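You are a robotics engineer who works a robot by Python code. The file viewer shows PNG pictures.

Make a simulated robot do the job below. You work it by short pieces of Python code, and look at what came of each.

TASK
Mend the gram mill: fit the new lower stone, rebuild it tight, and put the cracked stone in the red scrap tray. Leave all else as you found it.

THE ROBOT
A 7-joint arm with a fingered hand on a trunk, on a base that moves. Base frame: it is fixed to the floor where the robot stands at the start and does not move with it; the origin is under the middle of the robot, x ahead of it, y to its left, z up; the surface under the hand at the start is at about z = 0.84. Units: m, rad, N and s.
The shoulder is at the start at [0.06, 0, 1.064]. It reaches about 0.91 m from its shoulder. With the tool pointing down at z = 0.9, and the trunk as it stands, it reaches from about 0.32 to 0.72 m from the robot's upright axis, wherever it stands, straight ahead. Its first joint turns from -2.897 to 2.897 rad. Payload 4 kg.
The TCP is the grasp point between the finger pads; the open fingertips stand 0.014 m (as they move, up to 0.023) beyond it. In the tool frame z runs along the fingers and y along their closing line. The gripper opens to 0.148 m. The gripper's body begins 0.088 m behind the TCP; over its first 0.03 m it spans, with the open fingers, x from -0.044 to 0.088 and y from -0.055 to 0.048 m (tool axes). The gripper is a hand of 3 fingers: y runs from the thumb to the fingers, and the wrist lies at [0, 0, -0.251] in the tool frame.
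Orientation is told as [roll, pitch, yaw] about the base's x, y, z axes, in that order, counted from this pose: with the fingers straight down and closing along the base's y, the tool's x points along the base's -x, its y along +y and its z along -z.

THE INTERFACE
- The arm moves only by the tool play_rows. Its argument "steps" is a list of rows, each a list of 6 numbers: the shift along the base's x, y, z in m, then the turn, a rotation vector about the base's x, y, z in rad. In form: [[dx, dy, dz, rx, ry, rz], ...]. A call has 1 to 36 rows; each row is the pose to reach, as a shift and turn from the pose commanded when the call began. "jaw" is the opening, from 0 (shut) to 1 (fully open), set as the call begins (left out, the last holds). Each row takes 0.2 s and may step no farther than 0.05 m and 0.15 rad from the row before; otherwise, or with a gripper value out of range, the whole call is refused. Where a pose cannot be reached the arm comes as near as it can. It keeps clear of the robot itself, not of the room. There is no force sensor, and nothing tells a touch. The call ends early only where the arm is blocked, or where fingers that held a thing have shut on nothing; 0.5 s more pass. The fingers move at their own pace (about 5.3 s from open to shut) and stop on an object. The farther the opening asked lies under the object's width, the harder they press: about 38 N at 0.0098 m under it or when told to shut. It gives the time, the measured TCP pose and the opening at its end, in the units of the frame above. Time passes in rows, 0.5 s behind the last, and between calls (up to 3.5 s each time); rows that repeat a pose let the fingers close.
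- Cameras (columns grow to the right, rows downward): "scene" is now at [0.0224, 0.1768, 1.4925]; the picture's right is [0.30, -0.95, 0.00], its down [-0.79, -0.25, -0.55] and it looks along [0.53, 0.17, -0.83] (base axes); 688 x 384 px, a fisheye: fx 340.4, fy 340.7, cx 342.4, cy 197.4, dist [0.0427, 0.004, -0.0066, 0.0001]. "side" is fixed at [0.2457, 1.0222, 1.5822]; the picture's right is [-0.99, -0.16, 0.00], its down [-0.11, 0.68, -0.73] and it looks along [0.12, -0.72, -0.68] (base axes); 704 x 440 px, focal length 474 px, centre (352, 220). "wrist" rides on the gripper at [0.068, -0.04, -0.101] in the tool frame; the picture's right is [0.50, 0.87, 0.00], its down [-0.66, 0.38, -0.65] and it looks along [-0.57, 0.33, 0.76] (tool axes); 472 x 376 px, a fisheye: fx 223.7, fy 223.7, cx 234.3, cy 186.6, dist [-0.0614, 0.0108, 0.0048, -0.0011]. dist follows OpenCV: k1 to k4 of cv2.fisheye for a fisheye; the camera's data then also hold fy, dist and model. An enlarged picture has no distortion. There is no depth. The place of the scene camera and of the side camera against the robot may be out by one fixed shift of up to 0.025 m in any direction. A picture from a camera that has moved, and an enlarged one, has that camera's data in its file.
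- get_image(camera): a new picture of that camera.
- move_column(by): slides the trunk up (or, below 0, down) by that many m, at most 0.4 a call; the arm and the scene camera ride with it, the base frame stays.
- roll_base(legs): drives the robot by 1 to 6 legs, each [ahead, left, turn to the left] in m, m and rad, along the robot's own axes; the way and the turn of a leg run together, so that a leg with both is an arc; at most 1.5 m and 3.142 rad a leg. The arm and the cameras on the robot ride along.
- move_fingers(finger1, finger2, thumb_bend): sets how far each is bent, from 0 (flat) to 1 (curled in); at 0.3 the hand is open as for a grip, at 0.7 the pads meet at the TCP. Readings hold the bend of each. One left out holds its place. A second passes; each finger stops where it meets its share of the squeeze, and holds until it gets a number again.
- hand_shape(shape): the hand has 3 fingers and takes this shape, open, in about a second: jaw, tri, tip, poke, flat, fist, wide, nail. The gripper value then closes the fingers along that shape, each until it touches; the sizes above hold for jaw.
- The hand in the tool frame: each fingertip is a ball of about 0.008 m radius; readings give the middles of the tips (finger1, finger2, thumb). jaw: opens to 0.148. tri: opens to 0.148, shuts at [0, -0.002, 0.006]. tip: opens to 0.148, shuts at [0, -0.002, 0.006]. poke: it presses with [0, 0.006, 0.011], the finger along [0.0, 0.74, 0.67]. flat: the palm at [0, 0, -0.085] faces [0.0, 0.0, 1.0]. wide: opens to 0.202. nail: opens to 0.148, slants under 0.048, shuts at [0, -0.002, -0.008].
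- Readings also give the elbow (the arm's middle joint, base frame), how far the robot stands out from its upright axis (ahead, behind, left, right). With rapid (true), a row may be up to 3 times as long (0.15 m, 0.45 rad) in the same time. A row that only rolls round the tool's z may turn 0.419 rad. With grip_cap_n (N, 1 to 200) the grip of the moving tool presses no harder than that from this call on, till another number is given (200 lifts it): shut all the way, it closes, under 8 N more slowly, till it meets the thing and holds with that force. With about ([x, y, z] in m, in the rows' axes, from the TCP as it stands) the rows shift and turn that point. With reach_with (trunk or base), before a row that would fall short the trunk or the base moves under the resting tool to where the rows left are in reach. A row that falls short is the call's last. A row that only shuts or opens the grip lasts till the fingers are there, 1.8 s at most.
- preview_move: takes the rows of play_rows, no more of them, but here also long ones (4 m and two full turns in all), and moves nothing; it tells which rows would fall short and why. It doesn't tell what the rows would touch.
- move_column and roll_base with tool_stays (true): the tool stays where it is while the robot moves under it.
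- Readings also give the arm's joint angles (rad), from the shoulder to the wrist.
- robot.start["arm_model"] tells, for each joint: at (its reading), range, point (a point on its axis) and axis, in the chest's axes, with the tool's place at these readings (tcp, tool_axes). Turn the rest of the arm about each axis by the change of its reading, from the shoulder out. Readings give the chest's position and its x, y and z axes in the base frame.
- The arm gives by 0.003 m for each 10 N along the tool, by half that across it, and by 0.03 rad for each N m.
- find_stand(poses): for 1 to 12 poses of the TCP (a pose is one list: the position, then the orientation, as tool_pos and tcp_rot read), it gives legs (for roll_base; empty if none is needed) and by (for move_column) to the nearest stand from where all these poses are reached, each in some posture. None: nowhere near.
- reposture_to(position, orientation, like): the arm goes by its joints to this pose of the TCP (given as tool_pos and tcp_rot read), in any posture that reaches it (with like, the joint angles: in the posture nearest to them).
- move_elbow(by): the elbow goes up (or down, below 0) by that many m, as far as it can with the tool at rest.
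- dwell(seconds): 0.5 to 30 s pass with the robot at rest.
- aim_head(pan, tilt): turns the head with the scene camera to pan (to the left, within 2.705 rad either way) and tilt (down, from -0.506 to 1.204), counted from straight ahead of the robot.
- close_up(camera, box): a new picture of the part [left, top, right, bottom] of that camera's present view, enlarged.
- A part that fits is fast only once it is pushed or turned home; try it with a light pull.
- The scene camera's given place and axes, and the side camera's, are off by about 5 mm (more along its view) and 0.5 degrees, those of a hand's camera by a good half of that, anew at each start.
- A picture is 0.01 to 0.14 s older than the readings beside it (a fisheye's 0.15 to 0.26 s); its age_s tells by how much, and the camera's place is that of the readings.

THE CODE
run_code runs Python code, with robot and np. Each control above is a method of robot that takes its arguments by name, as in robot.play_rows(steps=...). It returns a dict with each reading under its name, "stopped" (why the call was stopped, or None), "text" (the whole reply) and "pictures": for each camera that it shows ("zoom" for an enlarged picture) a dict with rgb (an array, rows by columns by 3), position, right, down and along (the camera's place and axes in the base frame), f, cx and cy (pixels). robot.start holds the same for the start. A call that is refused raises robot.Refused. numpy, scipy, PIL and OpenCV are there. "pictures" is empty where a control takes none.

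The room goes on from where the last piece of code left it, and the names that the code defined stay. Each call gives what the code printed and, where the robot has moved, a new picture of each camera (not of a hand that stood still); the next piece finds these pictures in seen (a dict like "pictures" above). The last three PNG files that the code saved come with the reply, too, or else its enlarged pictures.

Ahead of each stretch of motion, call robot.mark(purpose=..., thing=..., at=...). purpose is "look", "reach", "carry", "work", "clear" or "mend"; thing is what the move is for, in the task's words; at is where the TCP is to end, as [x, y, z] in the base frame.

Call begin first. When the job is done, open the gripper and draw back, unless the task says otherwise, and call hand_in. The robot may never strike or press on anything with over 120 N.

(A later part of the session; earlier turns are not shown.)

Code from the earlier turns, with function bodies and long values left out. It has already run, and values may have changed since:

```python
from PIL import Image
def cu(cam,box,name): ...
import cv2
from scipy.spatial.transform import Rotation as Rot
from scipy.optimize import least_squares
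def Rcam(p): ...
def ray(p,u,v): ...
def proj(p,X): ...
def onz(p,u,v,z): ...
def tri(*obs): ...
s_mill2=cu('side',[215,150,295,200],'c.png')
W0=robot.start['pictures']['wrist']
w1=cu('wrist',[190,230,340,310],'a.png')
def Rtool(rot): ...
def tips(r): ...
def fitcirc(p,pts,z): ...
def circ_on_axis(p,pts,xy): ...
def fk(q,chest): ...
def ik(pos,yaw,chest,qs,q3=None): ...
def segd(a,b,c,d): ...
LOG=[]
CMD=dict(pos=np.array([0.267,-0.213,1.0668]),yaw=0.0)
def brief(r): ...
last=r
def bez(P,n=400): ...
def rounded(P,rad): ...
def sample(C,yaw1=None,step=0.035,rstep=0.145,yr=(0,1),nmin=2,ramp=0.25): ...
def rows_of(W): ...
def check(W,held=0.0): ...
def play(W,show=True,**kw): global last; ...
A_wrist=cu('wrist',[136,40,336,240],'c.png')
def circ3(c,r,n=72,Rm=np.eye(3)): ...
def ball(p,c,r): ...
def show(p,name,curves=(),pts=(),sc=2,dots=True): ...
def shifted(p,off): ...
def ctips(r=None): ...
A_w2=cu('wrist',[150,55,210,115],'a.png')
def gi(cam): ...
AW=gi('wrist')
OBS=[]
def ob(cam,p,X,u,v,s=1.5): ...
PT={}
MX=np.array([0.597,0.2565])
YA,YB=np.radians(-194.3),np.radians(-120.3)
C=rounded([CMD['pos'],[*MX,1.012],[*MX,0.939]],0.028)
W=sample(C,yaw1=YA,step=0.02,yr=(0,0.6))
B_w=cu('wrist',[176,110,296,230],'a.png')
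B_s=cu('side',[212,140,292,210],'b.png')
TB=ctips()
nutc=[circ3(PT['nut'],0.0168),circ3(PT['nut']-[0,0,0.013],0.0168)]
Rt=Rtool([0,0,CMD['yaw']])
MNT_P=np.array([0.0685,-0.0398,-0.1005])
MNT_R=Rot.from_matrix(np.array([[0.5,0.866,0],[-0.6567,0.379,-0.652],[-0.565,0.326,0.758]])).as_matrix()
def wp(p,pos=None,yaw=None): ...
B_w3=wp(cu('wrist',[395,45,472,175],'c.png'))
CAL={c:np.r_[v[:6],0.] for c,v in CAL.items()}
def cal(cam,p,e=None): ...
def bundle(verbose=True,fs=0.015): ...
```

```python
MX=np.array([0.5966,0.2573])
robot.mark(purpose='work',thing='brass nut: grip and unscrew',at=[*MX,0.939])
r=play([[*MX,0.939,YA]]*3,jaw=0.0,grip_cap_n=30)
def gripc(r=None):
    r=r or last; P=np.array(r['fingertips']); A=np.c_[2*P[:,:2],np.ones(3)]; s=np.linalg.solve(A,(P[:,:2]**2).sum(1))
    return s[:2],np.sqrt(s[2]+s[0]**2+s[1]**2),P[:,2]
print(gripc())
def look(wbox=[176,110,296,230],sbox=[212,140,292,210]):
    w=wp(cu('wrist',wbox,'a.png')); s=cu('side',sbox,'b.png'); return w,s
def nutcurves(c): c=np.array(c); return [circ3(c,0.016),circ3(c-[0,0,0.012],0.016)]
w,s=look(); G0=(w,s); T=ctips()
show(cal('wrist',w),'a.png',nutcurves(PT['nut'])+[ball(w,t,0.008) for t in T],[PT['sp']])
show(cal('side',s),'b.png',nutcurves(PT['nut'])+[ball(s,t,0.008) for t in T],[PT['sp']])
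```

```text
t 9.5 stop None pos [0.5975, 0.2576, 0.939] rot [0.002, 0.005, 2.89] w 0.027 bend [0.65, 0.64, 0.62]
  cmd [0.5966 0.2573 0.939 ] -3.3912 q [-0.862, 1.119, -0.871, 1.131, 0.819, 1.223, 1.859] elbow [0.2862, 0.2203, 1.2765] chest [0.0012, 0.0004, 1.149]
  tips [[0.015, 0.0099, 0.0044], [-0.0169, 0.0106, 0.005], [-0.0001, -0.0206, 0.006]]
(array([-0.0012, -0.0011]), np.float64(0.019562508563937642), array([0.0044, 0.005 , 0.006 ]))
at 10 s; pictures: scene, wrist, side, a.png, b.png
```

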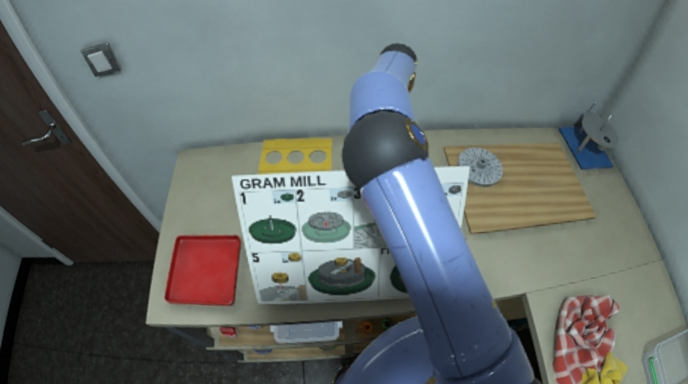

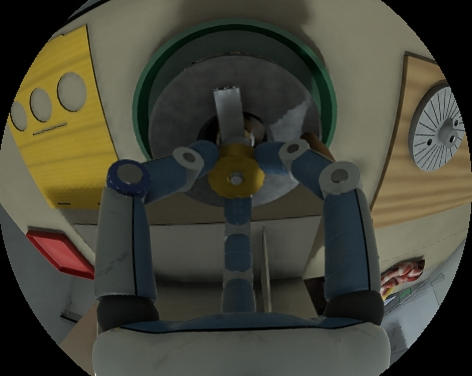

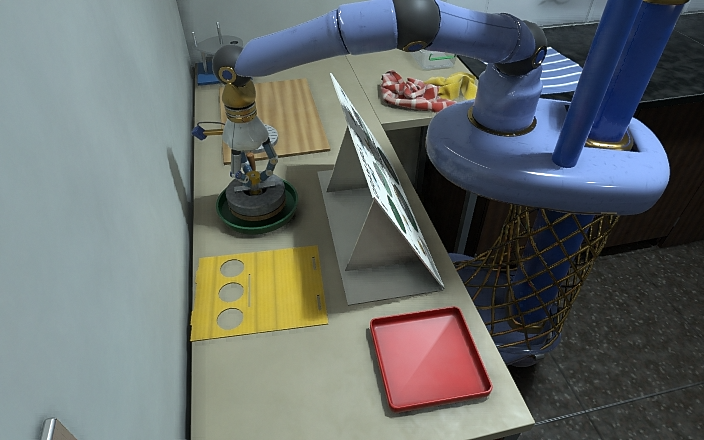

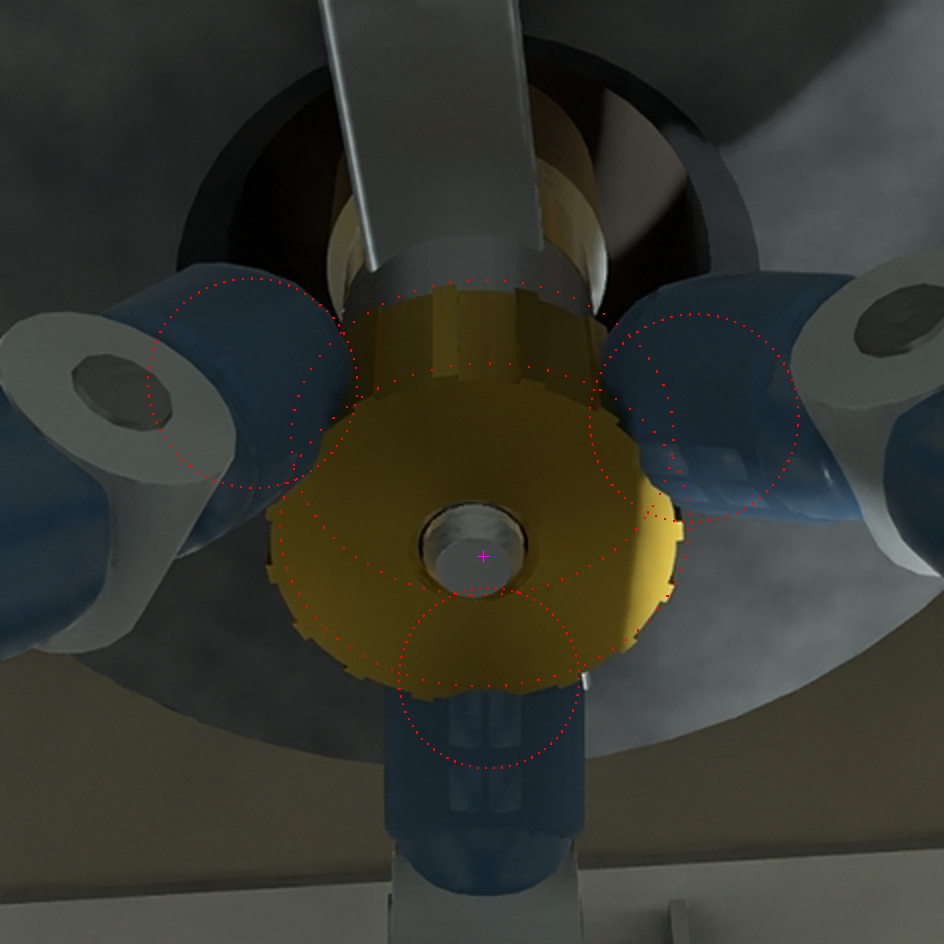

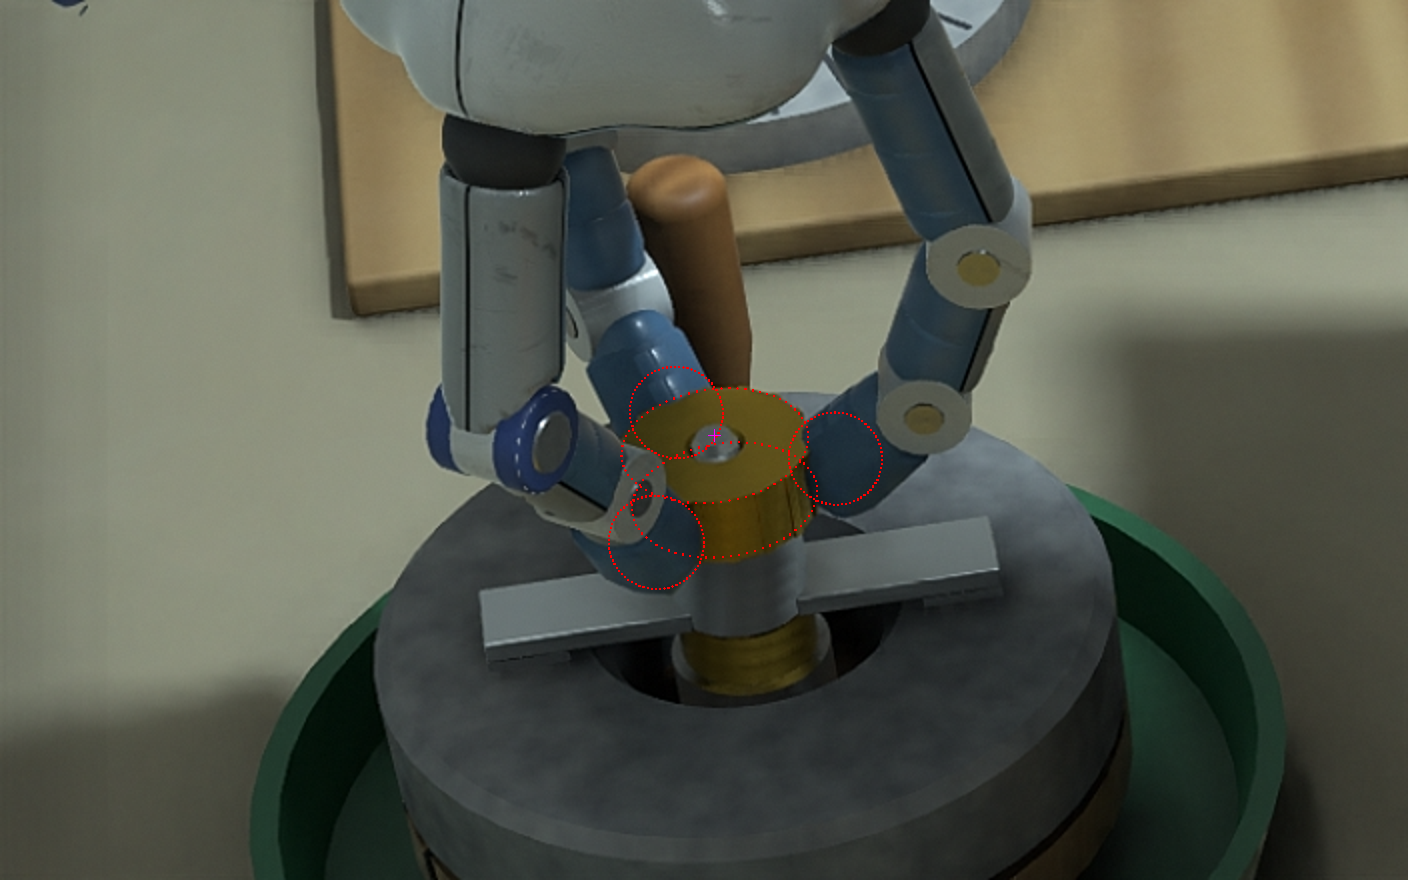

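```python
bundle(verbose=False,fs=0.0005); print(PT['sp'],PT['nut'],PT['htop'],CAL)
def totool(X): return Rtool([0,0,CMD['yaw']]).T@(np.array(X)-CMD['pos'])
print('nut in tool',totool(onz(cal('wrist',w),237,283.5,0.9413)))
def fingerpt(p,u,v,ang,side):
    e=np.array([np.cos(ang),np.sin(ang),0]); n=np.array([-np.sin(ang),np.cos(ang),0])
    o,d=ray(p,u,v); t=(side-(o-CMD['pos'])@n)/(d@n); X=o+t*d; return (X-CMD['pos'])@e,X[2]
a2=np.radians(30)+CMD['yaw']; a1=np.radians(150)+CMD['yaw']; a3=np.radians(270)+CMD['yaw']
print('f2 dip',fingerpt(cal('side',s),462,209,a2,-0.009),'pip',fingerpt(cal('side',s),489.5,134,a2,-0.0095))
WF=cal('wrist',wp(gi('wrist')))
print('f1 dip',fingerpt(cal('wrist',w),452,160,a1,0.009),'pip',fingerpt(WF,340,174,a1,0.0095))
print('th dip',fingerpt(cal('wrist',w),61.5,196,a3,-0.010),'pip',fingerpt(WF,127,175,a3,-0.0105))
print('handle radius',(347-272)/2/4174.2*np.linalg.norm(PT['htop']-cal('side',s)['position'])*0.97)
```

```text
[0.5964 0.2578 0.9418] [0.5966 0.2578 0.9397] [0.6172 0.2088 0.9541] {'scene': array([ 0.0138,  0.0055, -0.0145,  0.0011,  0.0163, -0.0017,  0.0001]), 'side': array([ 0.0086,  0.0052, -0.0036,  0.0054, -0.0022, -0.0005, -0.    ]), 'wrist': array([-0.0032,  0.0004, -0.0004,  0.0001, -0.0072, -0.0019,  0.    ])}
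nut in tool [-0.0019 -0.0003 -0.0023]
f2 dip (np.float64(0.036848529564909985), np.float64(0.9490237939340979)) pip (np.float64(0.049651937413139426), np.float64(0.9800110782161002))
f1 dip (np.float64(0.03513184889605485), np.float64(0.9492539649127485)) pip (np.float64(0.04858909103568434), np.float64(0.9785951673957404))
th dip (np.float64(0.032294054323778756), np.float64(0.9566796139601935)) pip (np.float64(0.053027961302171585), np.float64(0.983032326514441))
handle radius 0.009513805076118808
at 10 s; pictures: none, as the robot has not moved
```

```python
P0=cu('side',[205,140,310,245],'c.png')
fr=np.array([0.08,0.25,0.5,0.78,1.0])
r=play([[*MX,0.939,YA+(YB-YA)*f] for f in fr]); print(gripc())
w,s=look(); G1=(w,s); T=ctips()
show(cal('wrist',w),'a.png',nutcurves(PT['nut']),[PT['sp']])
show(cal('side',s),'b.png',nutcurves(PT['nut']),[PT['sp']])
P1=cu('side',[205,140,310,245],'c.png')
```

```text
t 11.0 stop None pos [0.5955, 0.2539, 0.9376] rot [0.0, 0.004, -2.101] w 0.0275 bend [0.62, 0.67, 0.62]
  cmd [0.5966 0.2573 0.939 ] -2.0996 q [-0.785, 1.044, -0.681, 1.148, 0.641, 1.15, 0.634] elbow [0.2915, 0.2018, 1.2937] chest [-0.0004, -0.0018, 1.1486]
  tips [[0.0209, 0.0096, 0.0062], [-0.0129, 0.0091, 0.0041], [0.0004, -0.0199, 0.0053]]
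(array([ 0.0041, -0.0006]), np.float64(0.019629647489933396), array([0.0062, 0.0041, 0.0053]))
at 11 s; pictures: scene, wrist, side, a.png, b.png, c.png
```

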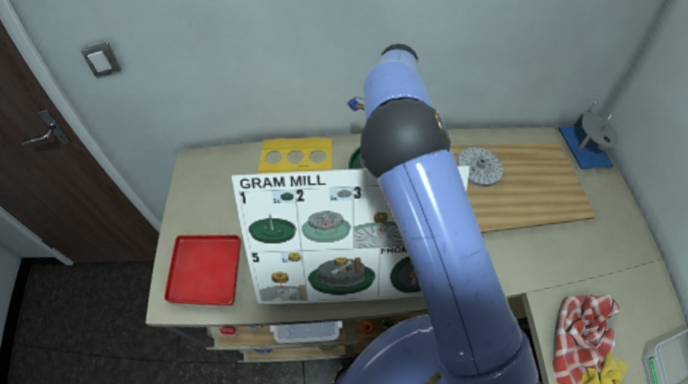

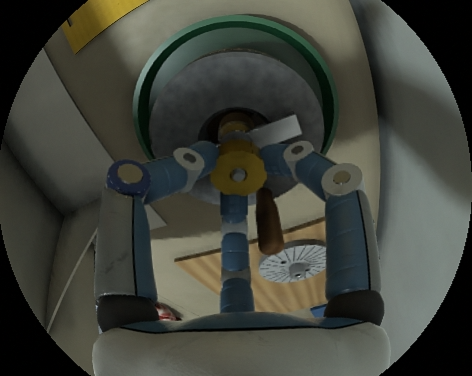

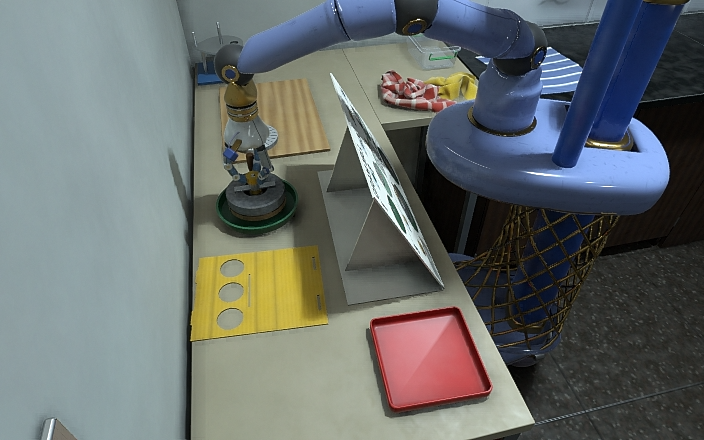

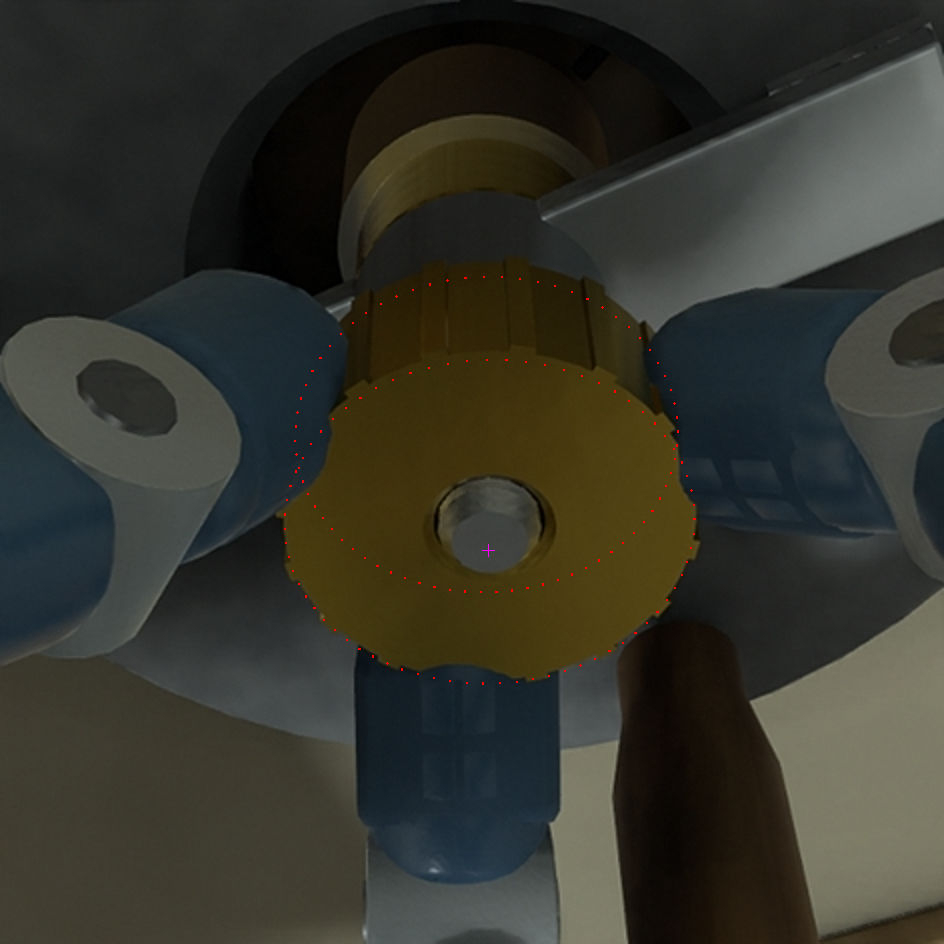

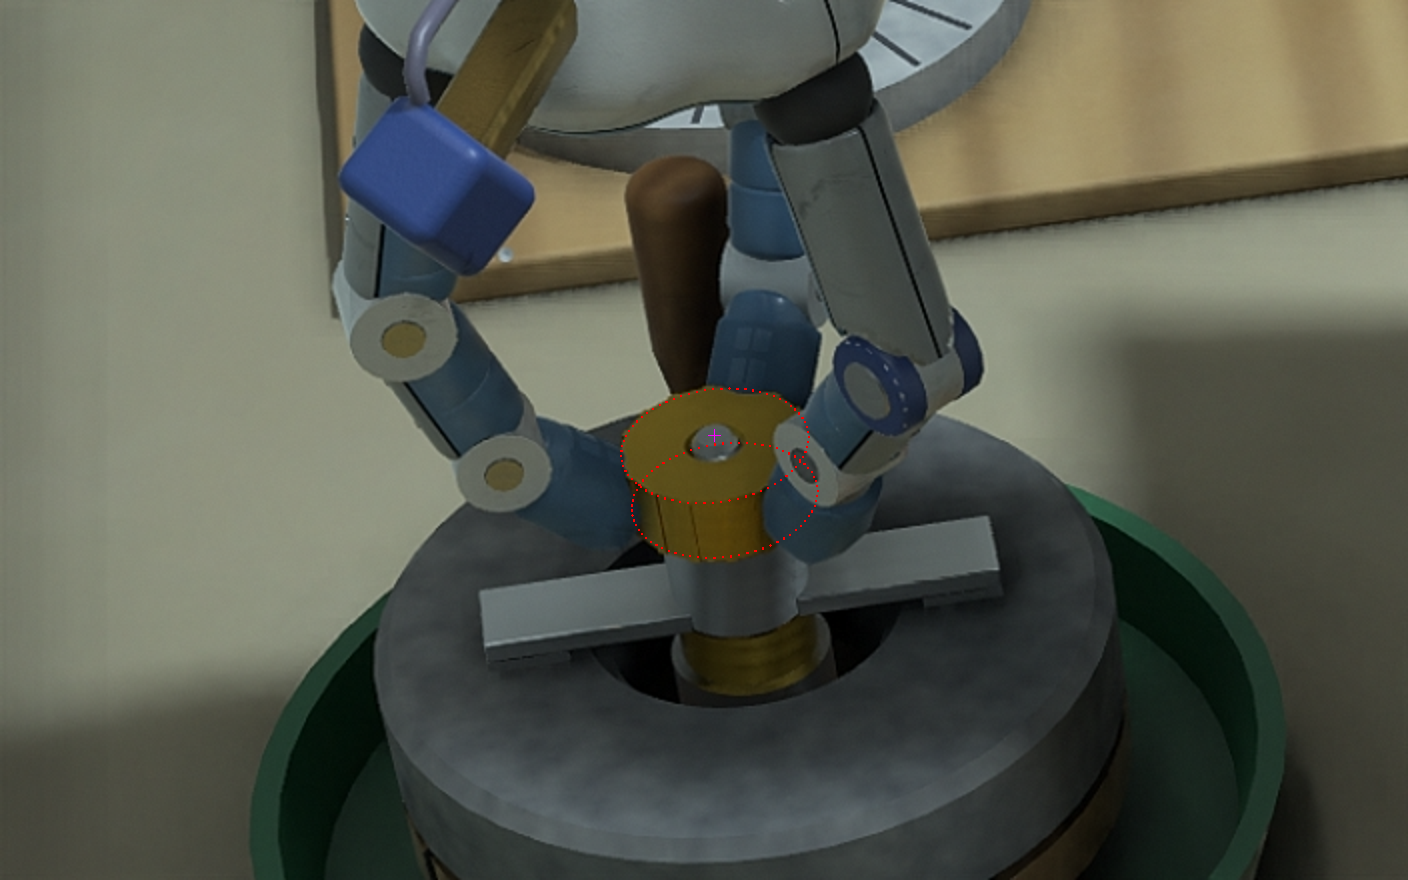

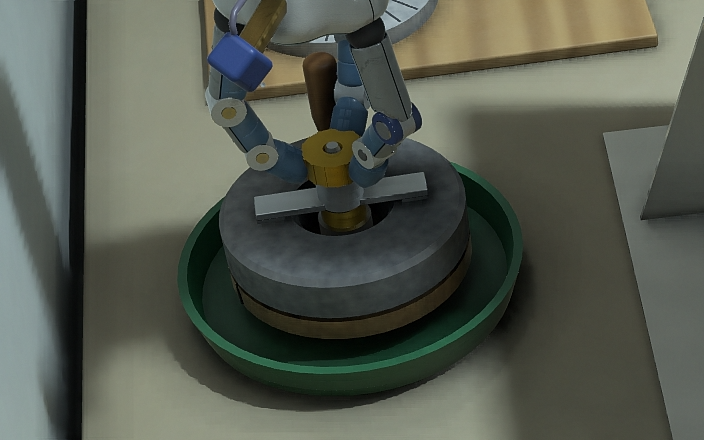

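```python
def nutzoom(): return cu('side',[215,150,295,200],'c.png')
def crop(p,box,sc=4,gain=1.0):
    a=np.clip(p['rgb'].astype(float)*gain,0,255).astype(np.uint8)
    im=Image.fromarray(a).crop(box); return im.resize((im.width*sc,im.height*sc),Image.BICUBIC)
def strip(ims,name):
    Wd=sum(i.width for i in ims); H=max(i.height for i in ims); o=Image.new('RGB',(Wd,H)); x=0
    for i in ims: o.paste(i,(x,0)); x+=i.width
    o.save(name)
n1=nutzoom()
def nutedges(p):
    a=p['rgb'].astype(float); y=(a[...,0]-a[...,2])/(a.sum(2)+1)
    col=y[:,334:346].mean(1); th=0.5*(np.median(col[275:295])+np.median(col[325:340]))
    i=295
    while col[i]<th: i-=1
    while col[i+1]>th: i+=1
    return i+(col[i]-th)/(col[i]-col[i+1])
print(nutedges(s_mill2),nutedges(n1))
w2=wp(cu('wrist',[176,110,296,230],'b.png'))
strip([crop(s_mill2,(255,170,420,370)),crop(n1,(255,170,420,370),gain=1.3)],'a.png')
print(w['rep'][0],w2['rep'][0],w2['position'])
print(fk(np.array(last['joint angles']),np.array([0,0,1.149]))[1])
for c,y,rr in LOG: print(c,fk(np.array(rr['joint angles']),np.array([0,0,1.149]))[1]-c,np.array(rr['tool_pos'])-c,rr['chest position'],rr['chest axes'][2],rr['robot x, y, heading'])
```

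```text
304.8317478678912 304.37681254135134
[0.5962 0.3326 1.0391] [0.5962 0.3326 1.0391] [0.5968 0.3365 1.0395]
[0.5962 0.2542 0.9386]
[0.615 0.2   1.025] [0.0005 0.0007 0.0002] [ 0.0009  0.0005 -0.0002] [0.0001, -0.0004, 1.1493] [0.0003, 0.0001, 1.0] [0.0018, -0.0024, -0.002]
[0.597  0.2565 0.939 ] [ 0.0014  0.0012 -0.0003] [0.0006 0.0011 0.0002] [-0.0002, -0.0003, 1.1493] [0.0001, 0.0001, 1.0] [0.0018, -0.0024, -0.002]
[0.5966 0.2573 0.939 ] [ 0.0007 -0.0004 -0.0007] [0.0009 0.0003 0.    ] [0.0012, 0.0004, 1.149] [0.0005, 0.0002, 1.0] [0.0018, -0.0024, -0.002]
[0.5966 0.2573 0.939 ] [-0.0004 -0.0031 -0.0004] [-0.0011 -0.0034 -0.0014] [-0.0004, -0.0018, 1.1486] [0.0, -0.0004, 1.0] [0.0017, -0.0025, -0.002]
at 11 s; pictures: c.png, b.png, a.png
```

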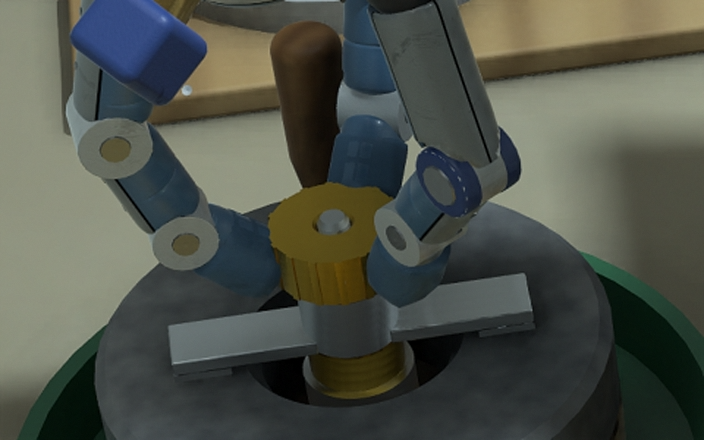

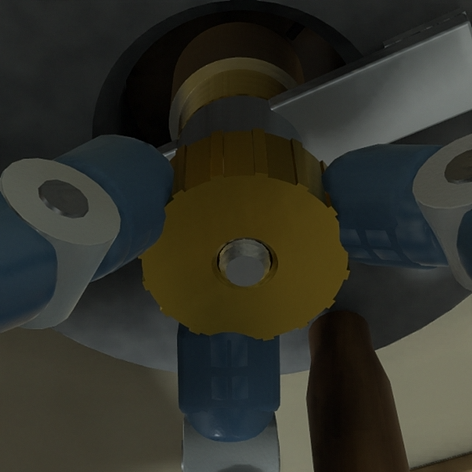

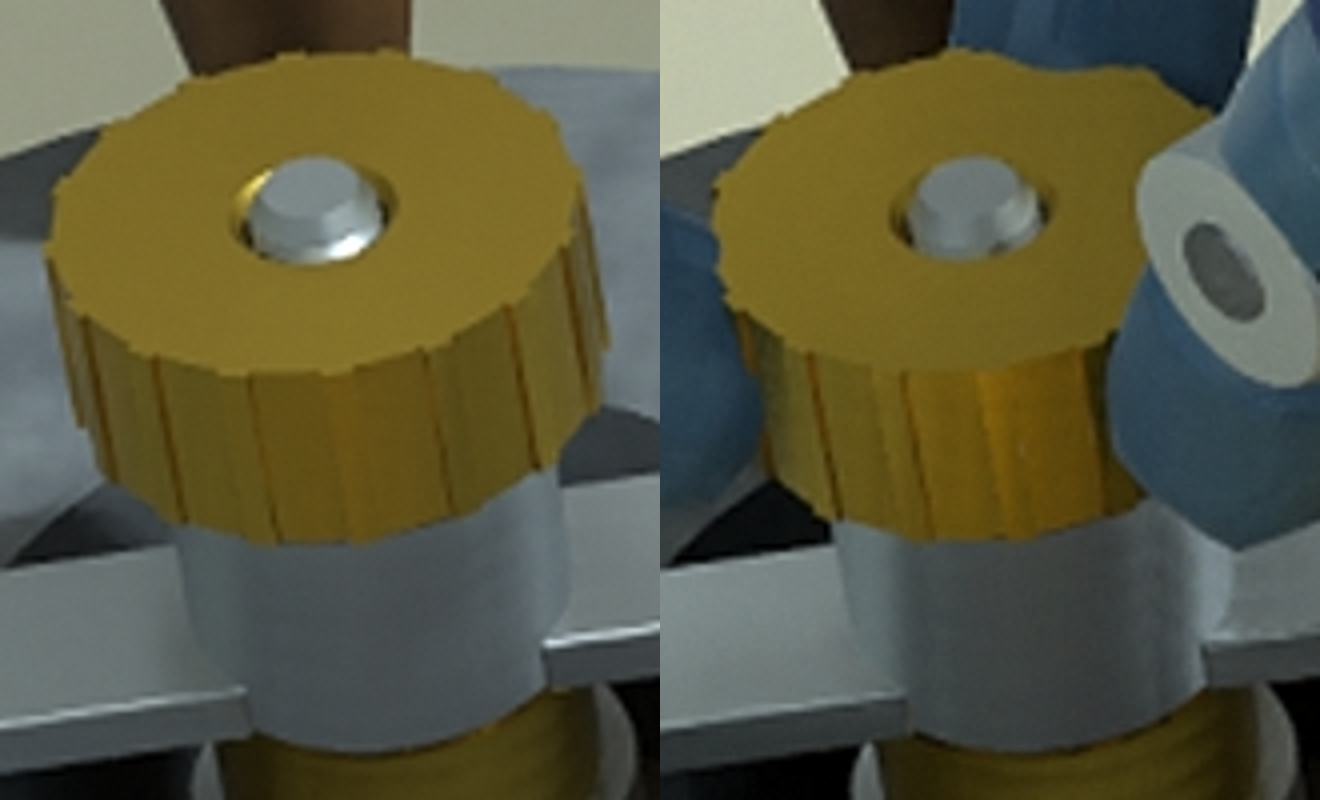

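```python
def ribang(p,c,pts,z=0.9397):
    c0=onz(p,*c,z); out=[]
    for u,v in pts:
        d=onz(p,u,v,z)-c0; out.append((round(np.degrees(np.arctan2(d[1],d[0])),1),round(np.hypot(d[0],d[1]),4)))
    return [(float(a),float(b)) for a,b in out]
h=lambda L:[(a/2,b/2) for a,b in L]
print('A',ribang(cal('wrist',A_w2),(252.5,253.2),h([(497,248),(404,254),(330,300),(285,377),(276,470),(301,570),(357,652),(430,712),(514,738),(595,735),(665,695),(714,630),(733,543),(716,445),(668,355),(590,287)])))
print('G0',ribang(cal('wrist',G0[0]),(237,274),h([(447,378),(532,381),(424,698),(352,672),(303,632),(273,573),(628,645),(668,595),(682,528)])))
print('G1',ribang(cal('wrist',G1[0]),(244.5,262.5),h([(434,352),(521,350),(283,512),(289,565),(535,678),(662,610),(695,548)])))
g=lambda L:[(255+a/4,170+b/4) for a,b in L]
print('S0',ribang(cal('side',s_mill2),(334,223),g([(195,80),(290,52),(390,50),(478,75),(540,115),(235,374),(335,373)])))
print('S1',ribang(cal('side',n1),(333.5,222.5),g([(110,122),(200,72),(300,52),(472,70),(230,372),(328,370)])))
def topview(p,c,half=0.022,n=440,gain=1.):
    xs=np.linspace(-half,half,n); X,Y=np.meshgrid(xs,-xs)
    uv=proj(p,np.c_[X.ravel()+c[0],Y.ravel()+c[1],np.full(n*n,c[2])]).reshape(n,n,2).astype(np.float32)-0.5
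    return Image.fromarray(np.clip(cv2.remap(p['rgb'],uv[...,0],uv[...,1],cv2.INTER_CUBIC)*gain,0,255).astype(np.uint8))
ims=[]
for p,c in [(cal('wrist',G0[0]),(237,274)),(cal('wrist',G1[0]),(244.5,262.5)),(cal('side',s_mill2),(334,223)),(cal('side',n1),(333.5,222.5))]:
    ims.append(topview(p,onz(p,*c,0.9397),gain=1.8))
strip(ims,'a.png')
```

```text
A [(44.8, 0.0161), (67.6, 0.0161), (89.9, 0.0161), (112.4, 0.0161), (134.6, 0.0161), (158.2, 0.0162), (-179.2, 0.0162), (-157.0, 0.0165), (-134.7, 0.0163), (-112.8, 0.0164), (-90.0, 0.0163), (-67.8, 0.0163), (-45.5, 0.0163), (-22.7, 0.0162), (-0.6, 0.0162), (21.9, 0.016)]
G0 [(23.3, 0.0159), (1.0, 0.016), (-178.4, 0.0169), (158.4, 0.0167), (137.9, 0.0165), (114.6, 0.0162), (-113.0, 0.0165), (-91.6, 0.0165), (-67.4, 0.0164)]
G1 [(104.7, 0.0162), (82.3, 0.016), (175.0, 0.016), (-166.2, 0.0163), (-76.1, 0.0169), (-32.0, 0.0167), (-8.4, 0.0165)]
S0 [(-45.0, 0.0163), (-66.6, 0.0166), (-88.3, 0.0165), (-110.9, 0.0159), (-132.7, 0.0158), (90.2, 0.0162), (111.9, 0.0162)]
S1 [(-22.9, 0.0165), (-47.2, 0.0167), (-69.1, 0.0163), (-109.5, 0.0161), (89.6, 0.0162), (110.9, 0.0161)]
at 11 s; pictures: a.png
```

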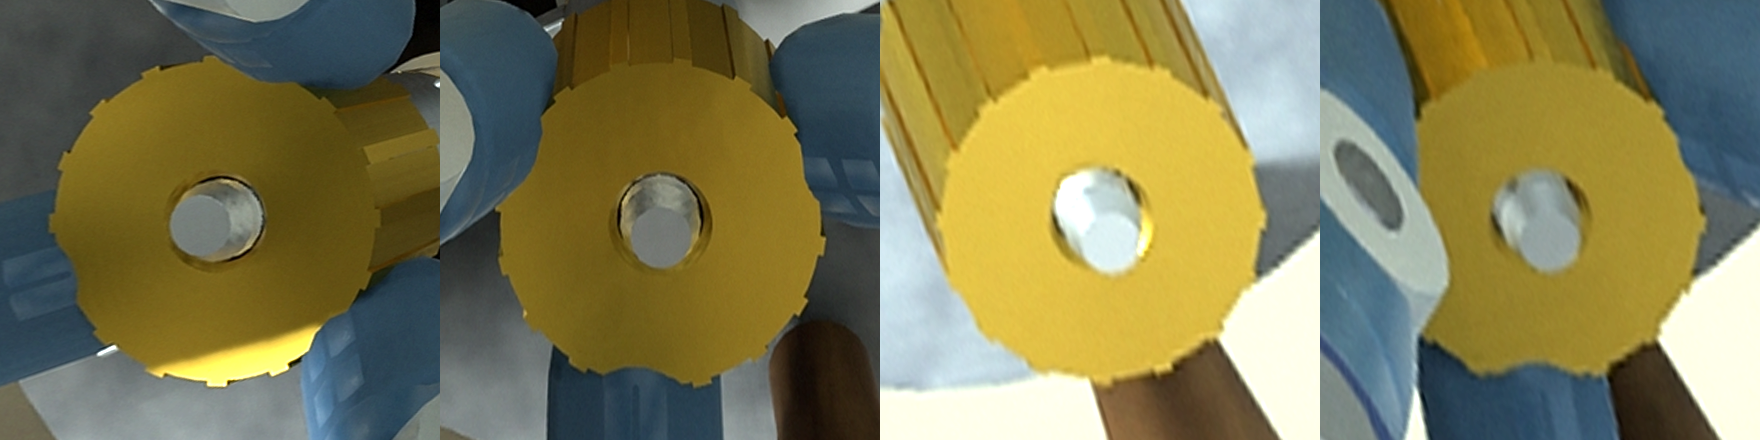

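```python
w3=wp(cu('wrist',[176,110,296,230],'a.png')); n2=nutzoom()
ims=[]
for p,c in [(cal('wrist',G1[0]),(244.5,262.5)),(cal('wrist',w3),(244.5,262.5)),(cal('side',G1[1]),(357,222)),(cal('side',n2),(333.5,222.5))]:
    ims.append(topview(p,onz(p,*c,0.9397),gain=1.8))
strip(ims,'b.png')
strip([crop(G1[0],(100,80,400,380),3,1.8),crop(w3,(100,80,400,380),3,1.8)],'a.png')
p=cal('wrist',G1[0]); d=onz(p,465,25,0.909)-onz(p,272.5,108.5,0.909); print(np.degrees(np.arctan2(d[1],d[0])))
d=PT['b2']-PT['b4']; print(np.degrees(np.arctan2(d[1],d[0])))
print(robot.get_image(camera='wrist')['text'])
```

```text
25.447085857583392
22.355579158839976
taken
at 11 s; pictures: c.png, b.png, a.png
```

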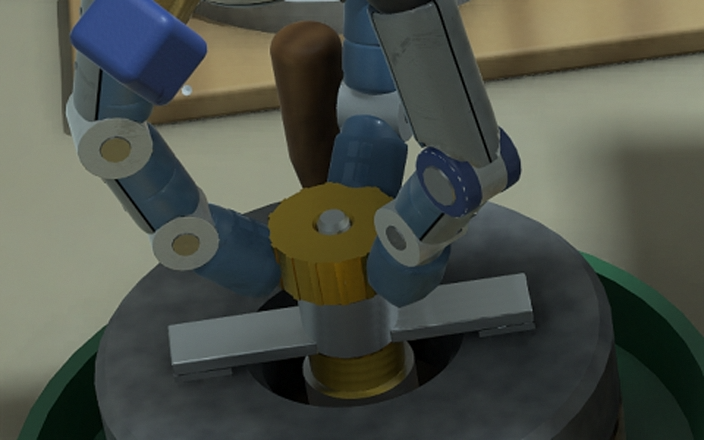

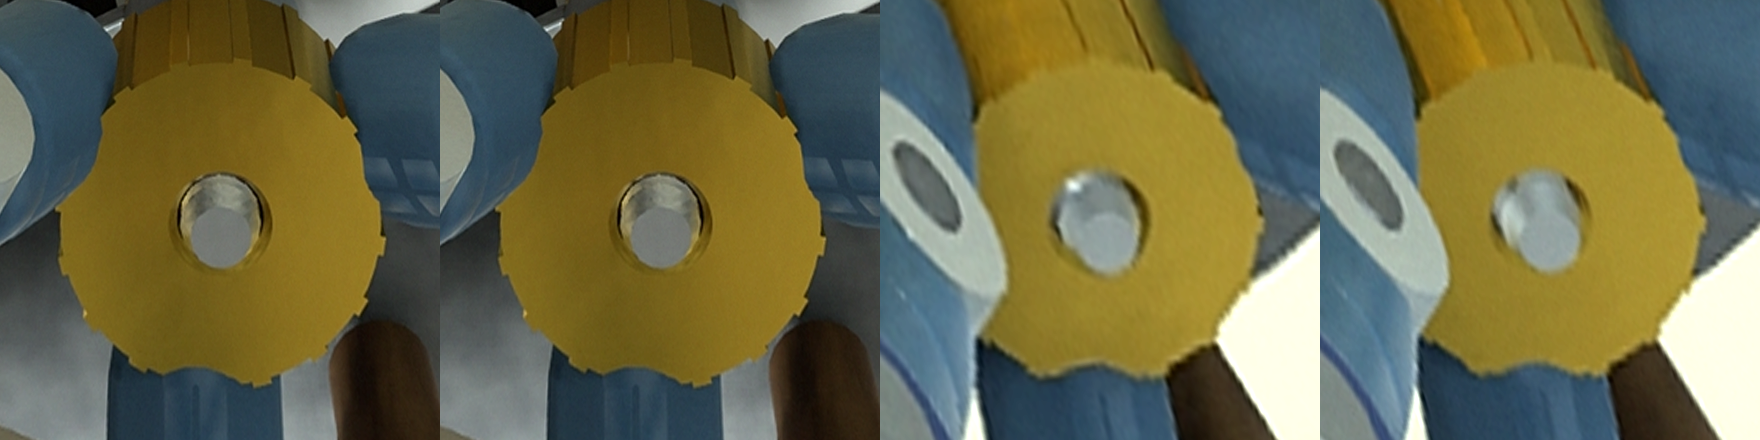

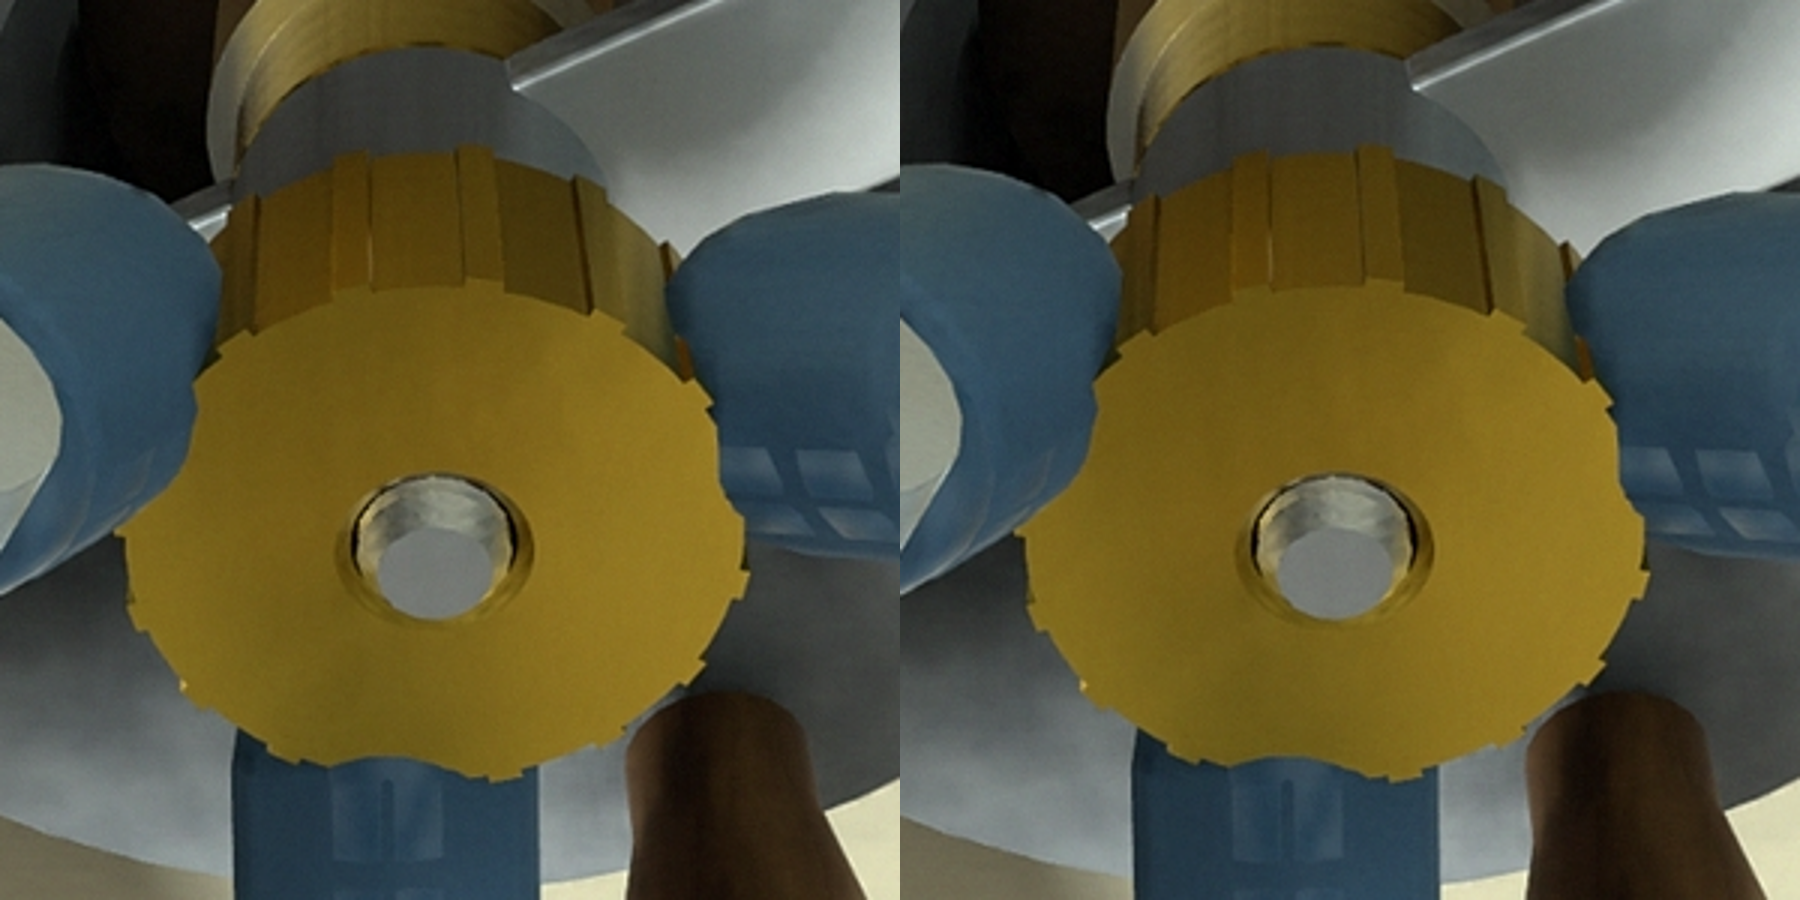

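```python
def back(z,y_to,jaw=0.28):
    y0=CMD['yaw']; p0=CMD['pos'].copy()
    W=[[*p0,y0]]+[[*(p0+(np.r_[MX,z]-p0)*f),y0+(y_to-y0)*f] for f in (0.25,0.55,0.85,1.0)]
    return play(W,jaw=jaw,show=False)
def stroke(dz,y_to,jaw=0.18,fr=(0.2,0.5,0.8,0.95,1.0),**kw):
    y0=CMD['yaw']; p0=CMD['pos'].copy()
    W=[[*p0,y0]]+[[*(p0+[0,0,dz*f]),y0+(y_to-y0)*f] for f in fr]
    return play(W,jaw=jaw,show=False,**kw)
r=back(0.939,YA); brief(r); n_a=nutzoom(); wa=wp(cu('wrist',[176,110,296,230],'a.png'))
r=stroke(0.0005,YB); brief(r); print(gripc()); n_b=nutzoom(); wb=wp(cu('wrist',[176,110,296,230],'a.png'))
print([nutedges(p) for p in (s_mill2,n1,n_a,n_b)])
strip([crop(p,(255,170,420,370),3,1.3) for p in (s_mill2,n_a,n_b)],'a.png')
strip([crop(p,(100,80,400,380),3,1.8) for p in (wa,wb)],'b.png')
```

```text
t 13.4 stop None pos [0.5971, 0.2588, 0.9394] rot [-0.002, -0.002, 2.886] w 0.0417 bend [0.59, 0.59, 0.59]
  cmd [0.5966 0.2573 0.939 ] -3.3912 q [-0.869, 1.126, -0.892, 1.131, 0.841, 1.236, 1.852] elbow [0.2841, 0.2206, 1.2763] chest [0.0007, 0.0003, 1.1497]
  tips [[0.0247, 0.0129, 0.006], [-0.0251, 0.0149, 0.0063], [-0.0003, -0.0297, 0.0065]]
t 15.8 stop None pos [0.5974, 0.2589, 0.9391] rot [0.0, -0.001, -2.097] w 0.0314 bend [0.64, 0.64, 0.62]
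  cmd [0.5966 0.2573 0.9395] -2.0996 q [-0.78, 1.047, -0.668, 1.133, 0.627, 1.154, 0.648] elbow [0.2926, 0.196, 1.2941] chest [0.0014, 0.0001, 1.1506]
  tips [[0.0183, 0.0114, 0.0047], [-0.0169, 0.0095, 0.0041], [-0.0005, -0.0211, 0.0051]]
(array([ 0.0013, -0.0004]), np.float64(0.02073041094489811), array([0.0047, 0.0041, 0.0051]))
[np.float64(304.8317478678912), np.float64(304.37681254135134), np.float64(304.17925602832526), np.float64(303.1531216728841)]
at 16 s; pictures: scene, wrist, side, c.png, a.png, b.png
```

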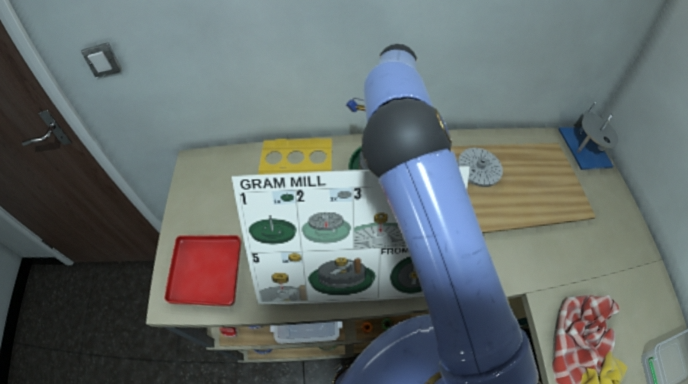

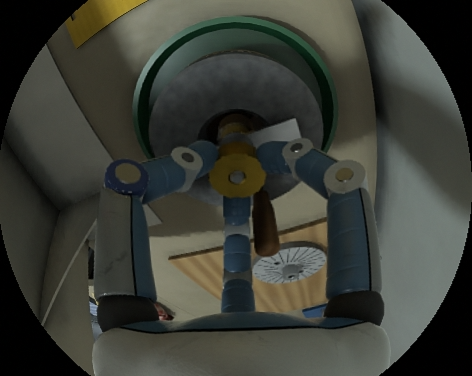

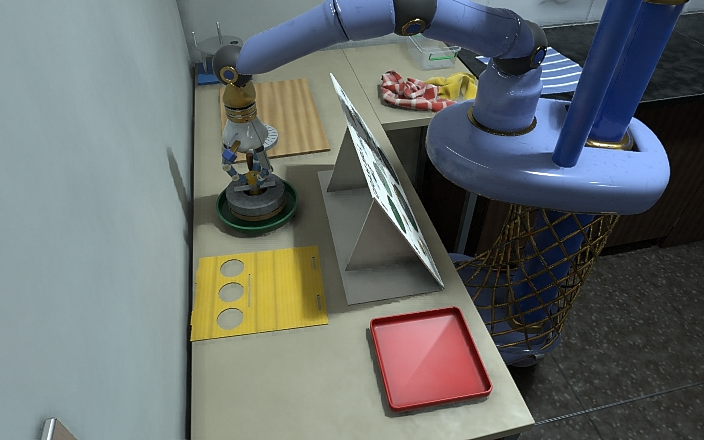

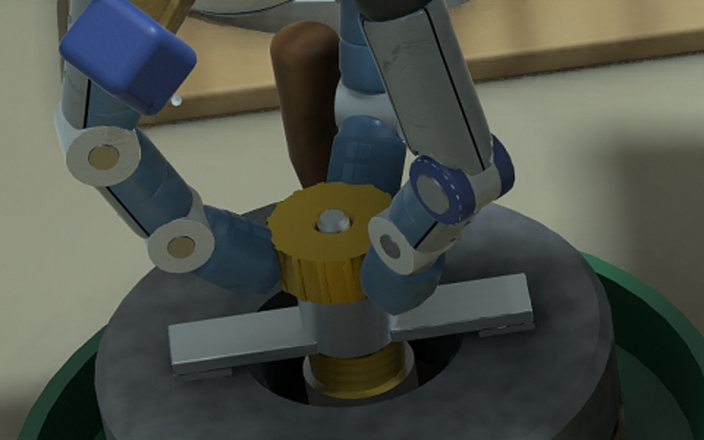

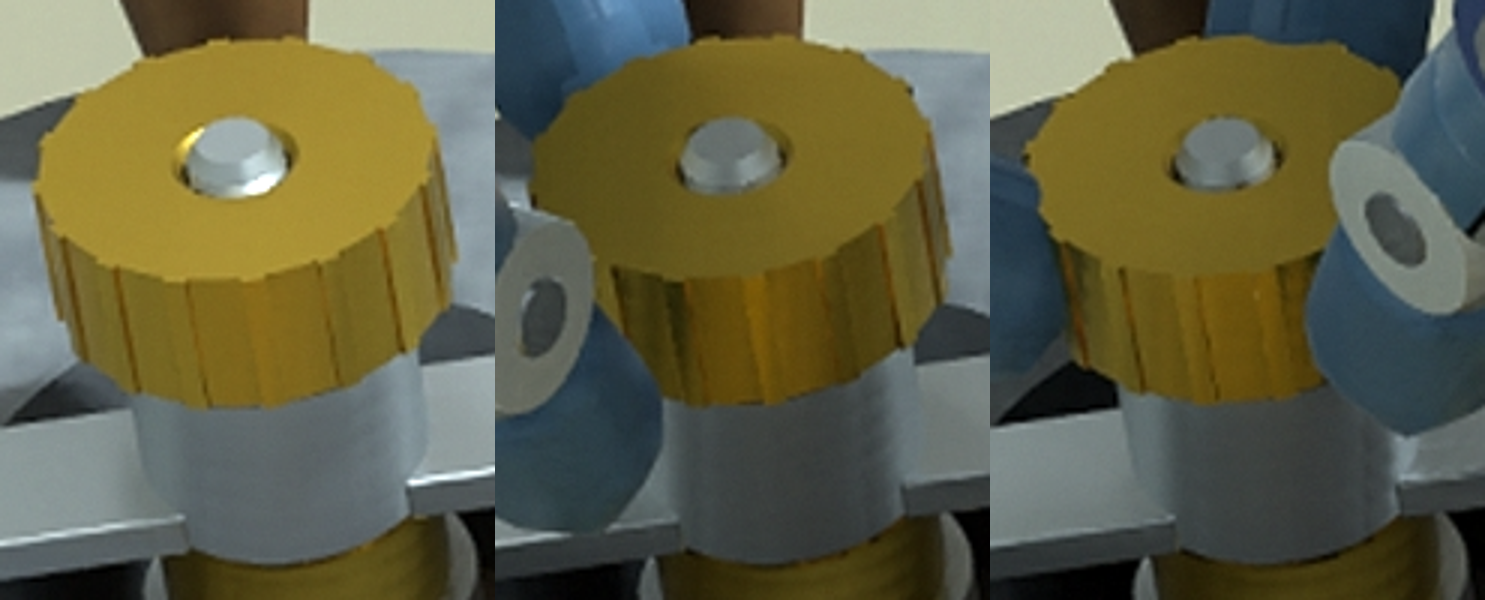

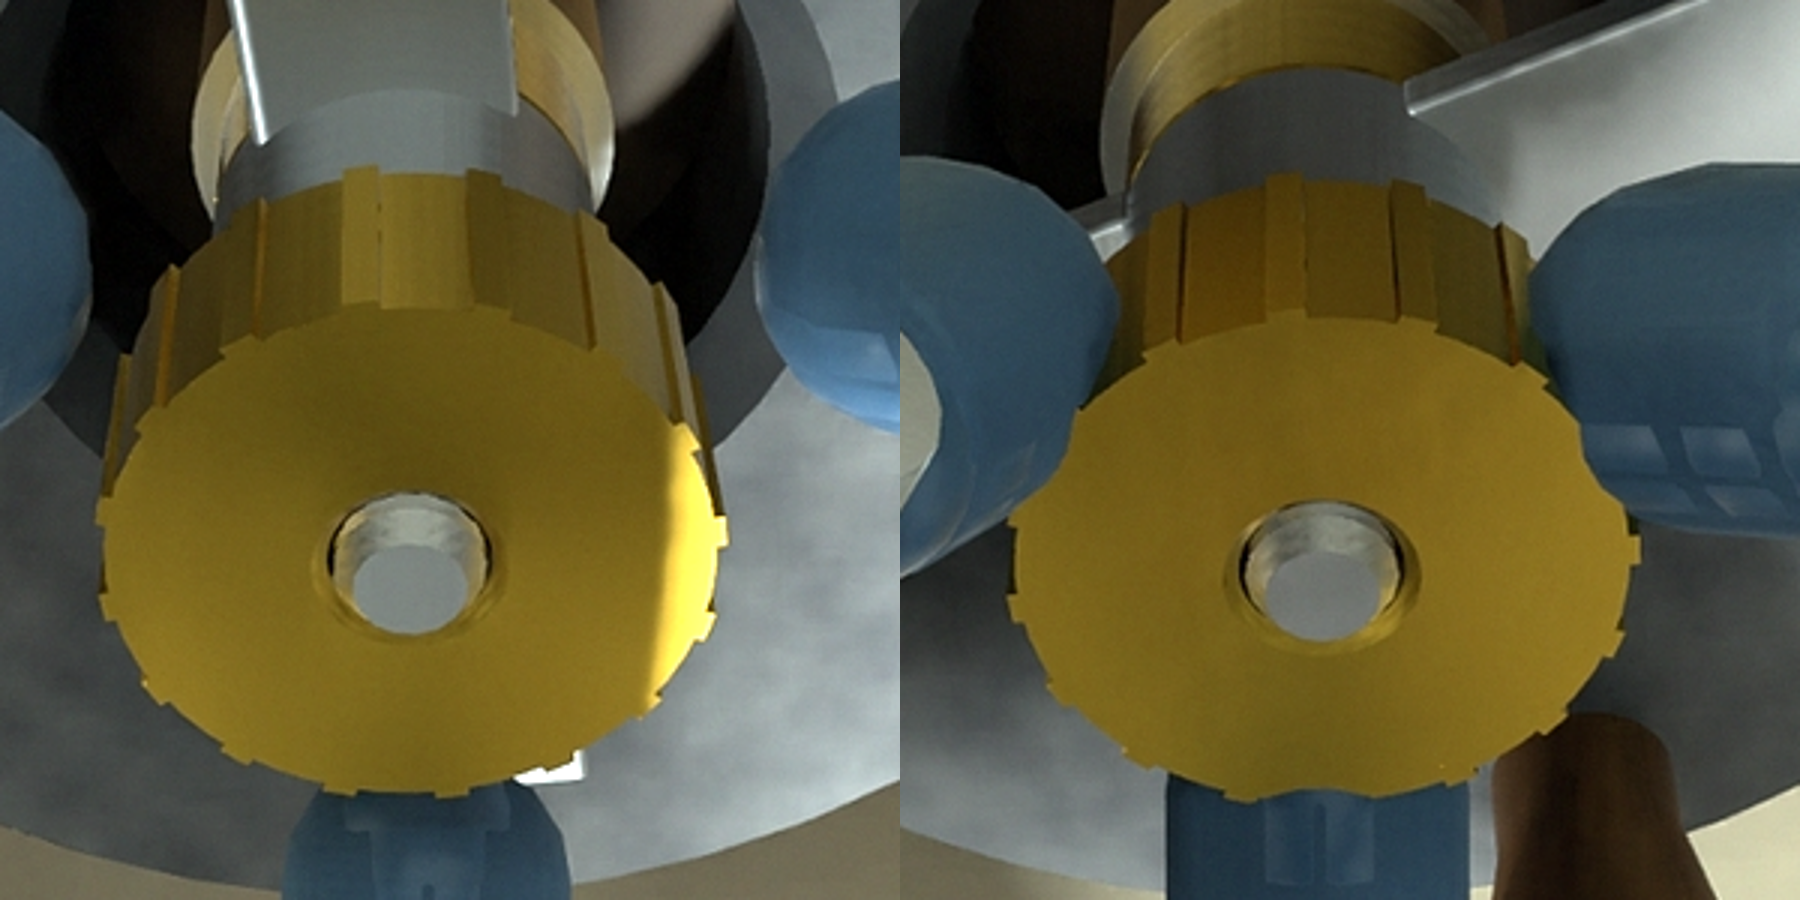

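```python
def nuttop(p):
    a=p['rgb'].astype(float); y=(a[...,1]-a[...,2])/(a.sum(2)+1)
    out=[]
    for c0 in (312,318,324):
        col=y[:,c0:c0+5].mean(1); lo=np.median(col[100:125]); hi=np.percentile(col[130:260],85); th=(lo+hi)/2
        i=125
        while not (col[i+1]>th and col[i+3]>th) and i<250: i+=1
        out.append(i+(th-col[i])/(col[i+1]-col[i]))
    return float(np.mean(out))
PXMM=np.linalg.norm(np.diff(proj(cal('side',s_mill2),[PT['nut'],PT['nut']+[0,0,0.001]]),axis=0)[0][1]); print(PXMM)
T00=nuttop(s_mill2); B00=nutedges(s_mill2)
def rise(p): return (T00-nuttop(p))/PXMM
print([round(rise(p),2) for p in (s_mill2,n1,n_a,n_b)])
HIST=[rise(n_b)]; nstroke=2; PICS=[n_b]
def unscrew(n):
    global nstroke
    for k in range(n):
        h0=HIST[-1]
        back(0.939+h0/1000,YA,jaw=0.265)
        r=stroke(0.0015,YB); nstroke+=1
        p=nutzoom(); HIST.append(rise(p)); PICS.append(p)
        print(nstroke,'rise',round(HIST[-1],2),'t',r['time'],'pos',r['tool_pos'],'w',r['gripper_width'],gripc()[0])
        if not 0.05<HIST[-1]-h0<0.7: break
unscrew(5)
strip([crop(p,(255,150,420,370),3,1.3) for p in PICS[-3:]],'a.png')
w=wp(cu('wrist',[176,110,296,230],'b.png'))
```

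```text
3.2035035596420585
[np.float64(0.0), np.float64(-0.04), np.float64(-0.3), np.float64(0.45)]
3 rise 0.64 t 20.9 pos [0.5971, 0.2572, 0.94] w 0.0313 [-0.0002 -0.0009]
4 rise 0.75 t 25.1 pos [0.5967, 0.2565, 0.9411] w 0.0292 [ 0.0002 -0.0008]
5 rise 1.0 t 29.4 pos [0.5982, 0.2573, 0.9407] w 0.0298 [-0.0006 -0.0011]
6 rise 1.45 t 33.9 pos [0.5978, 0.2573, 0.9411] w 0.0305 [ 0.0001 -0.001 ]
7 rise 1.87 t 38.9 pos [0.5957, 0.2571, 0.9415] w 0.0283 [ 0.0006 -0.0005]
at 39 s; pictures: scene, wrist, side, c.png, a.png, b.png
```

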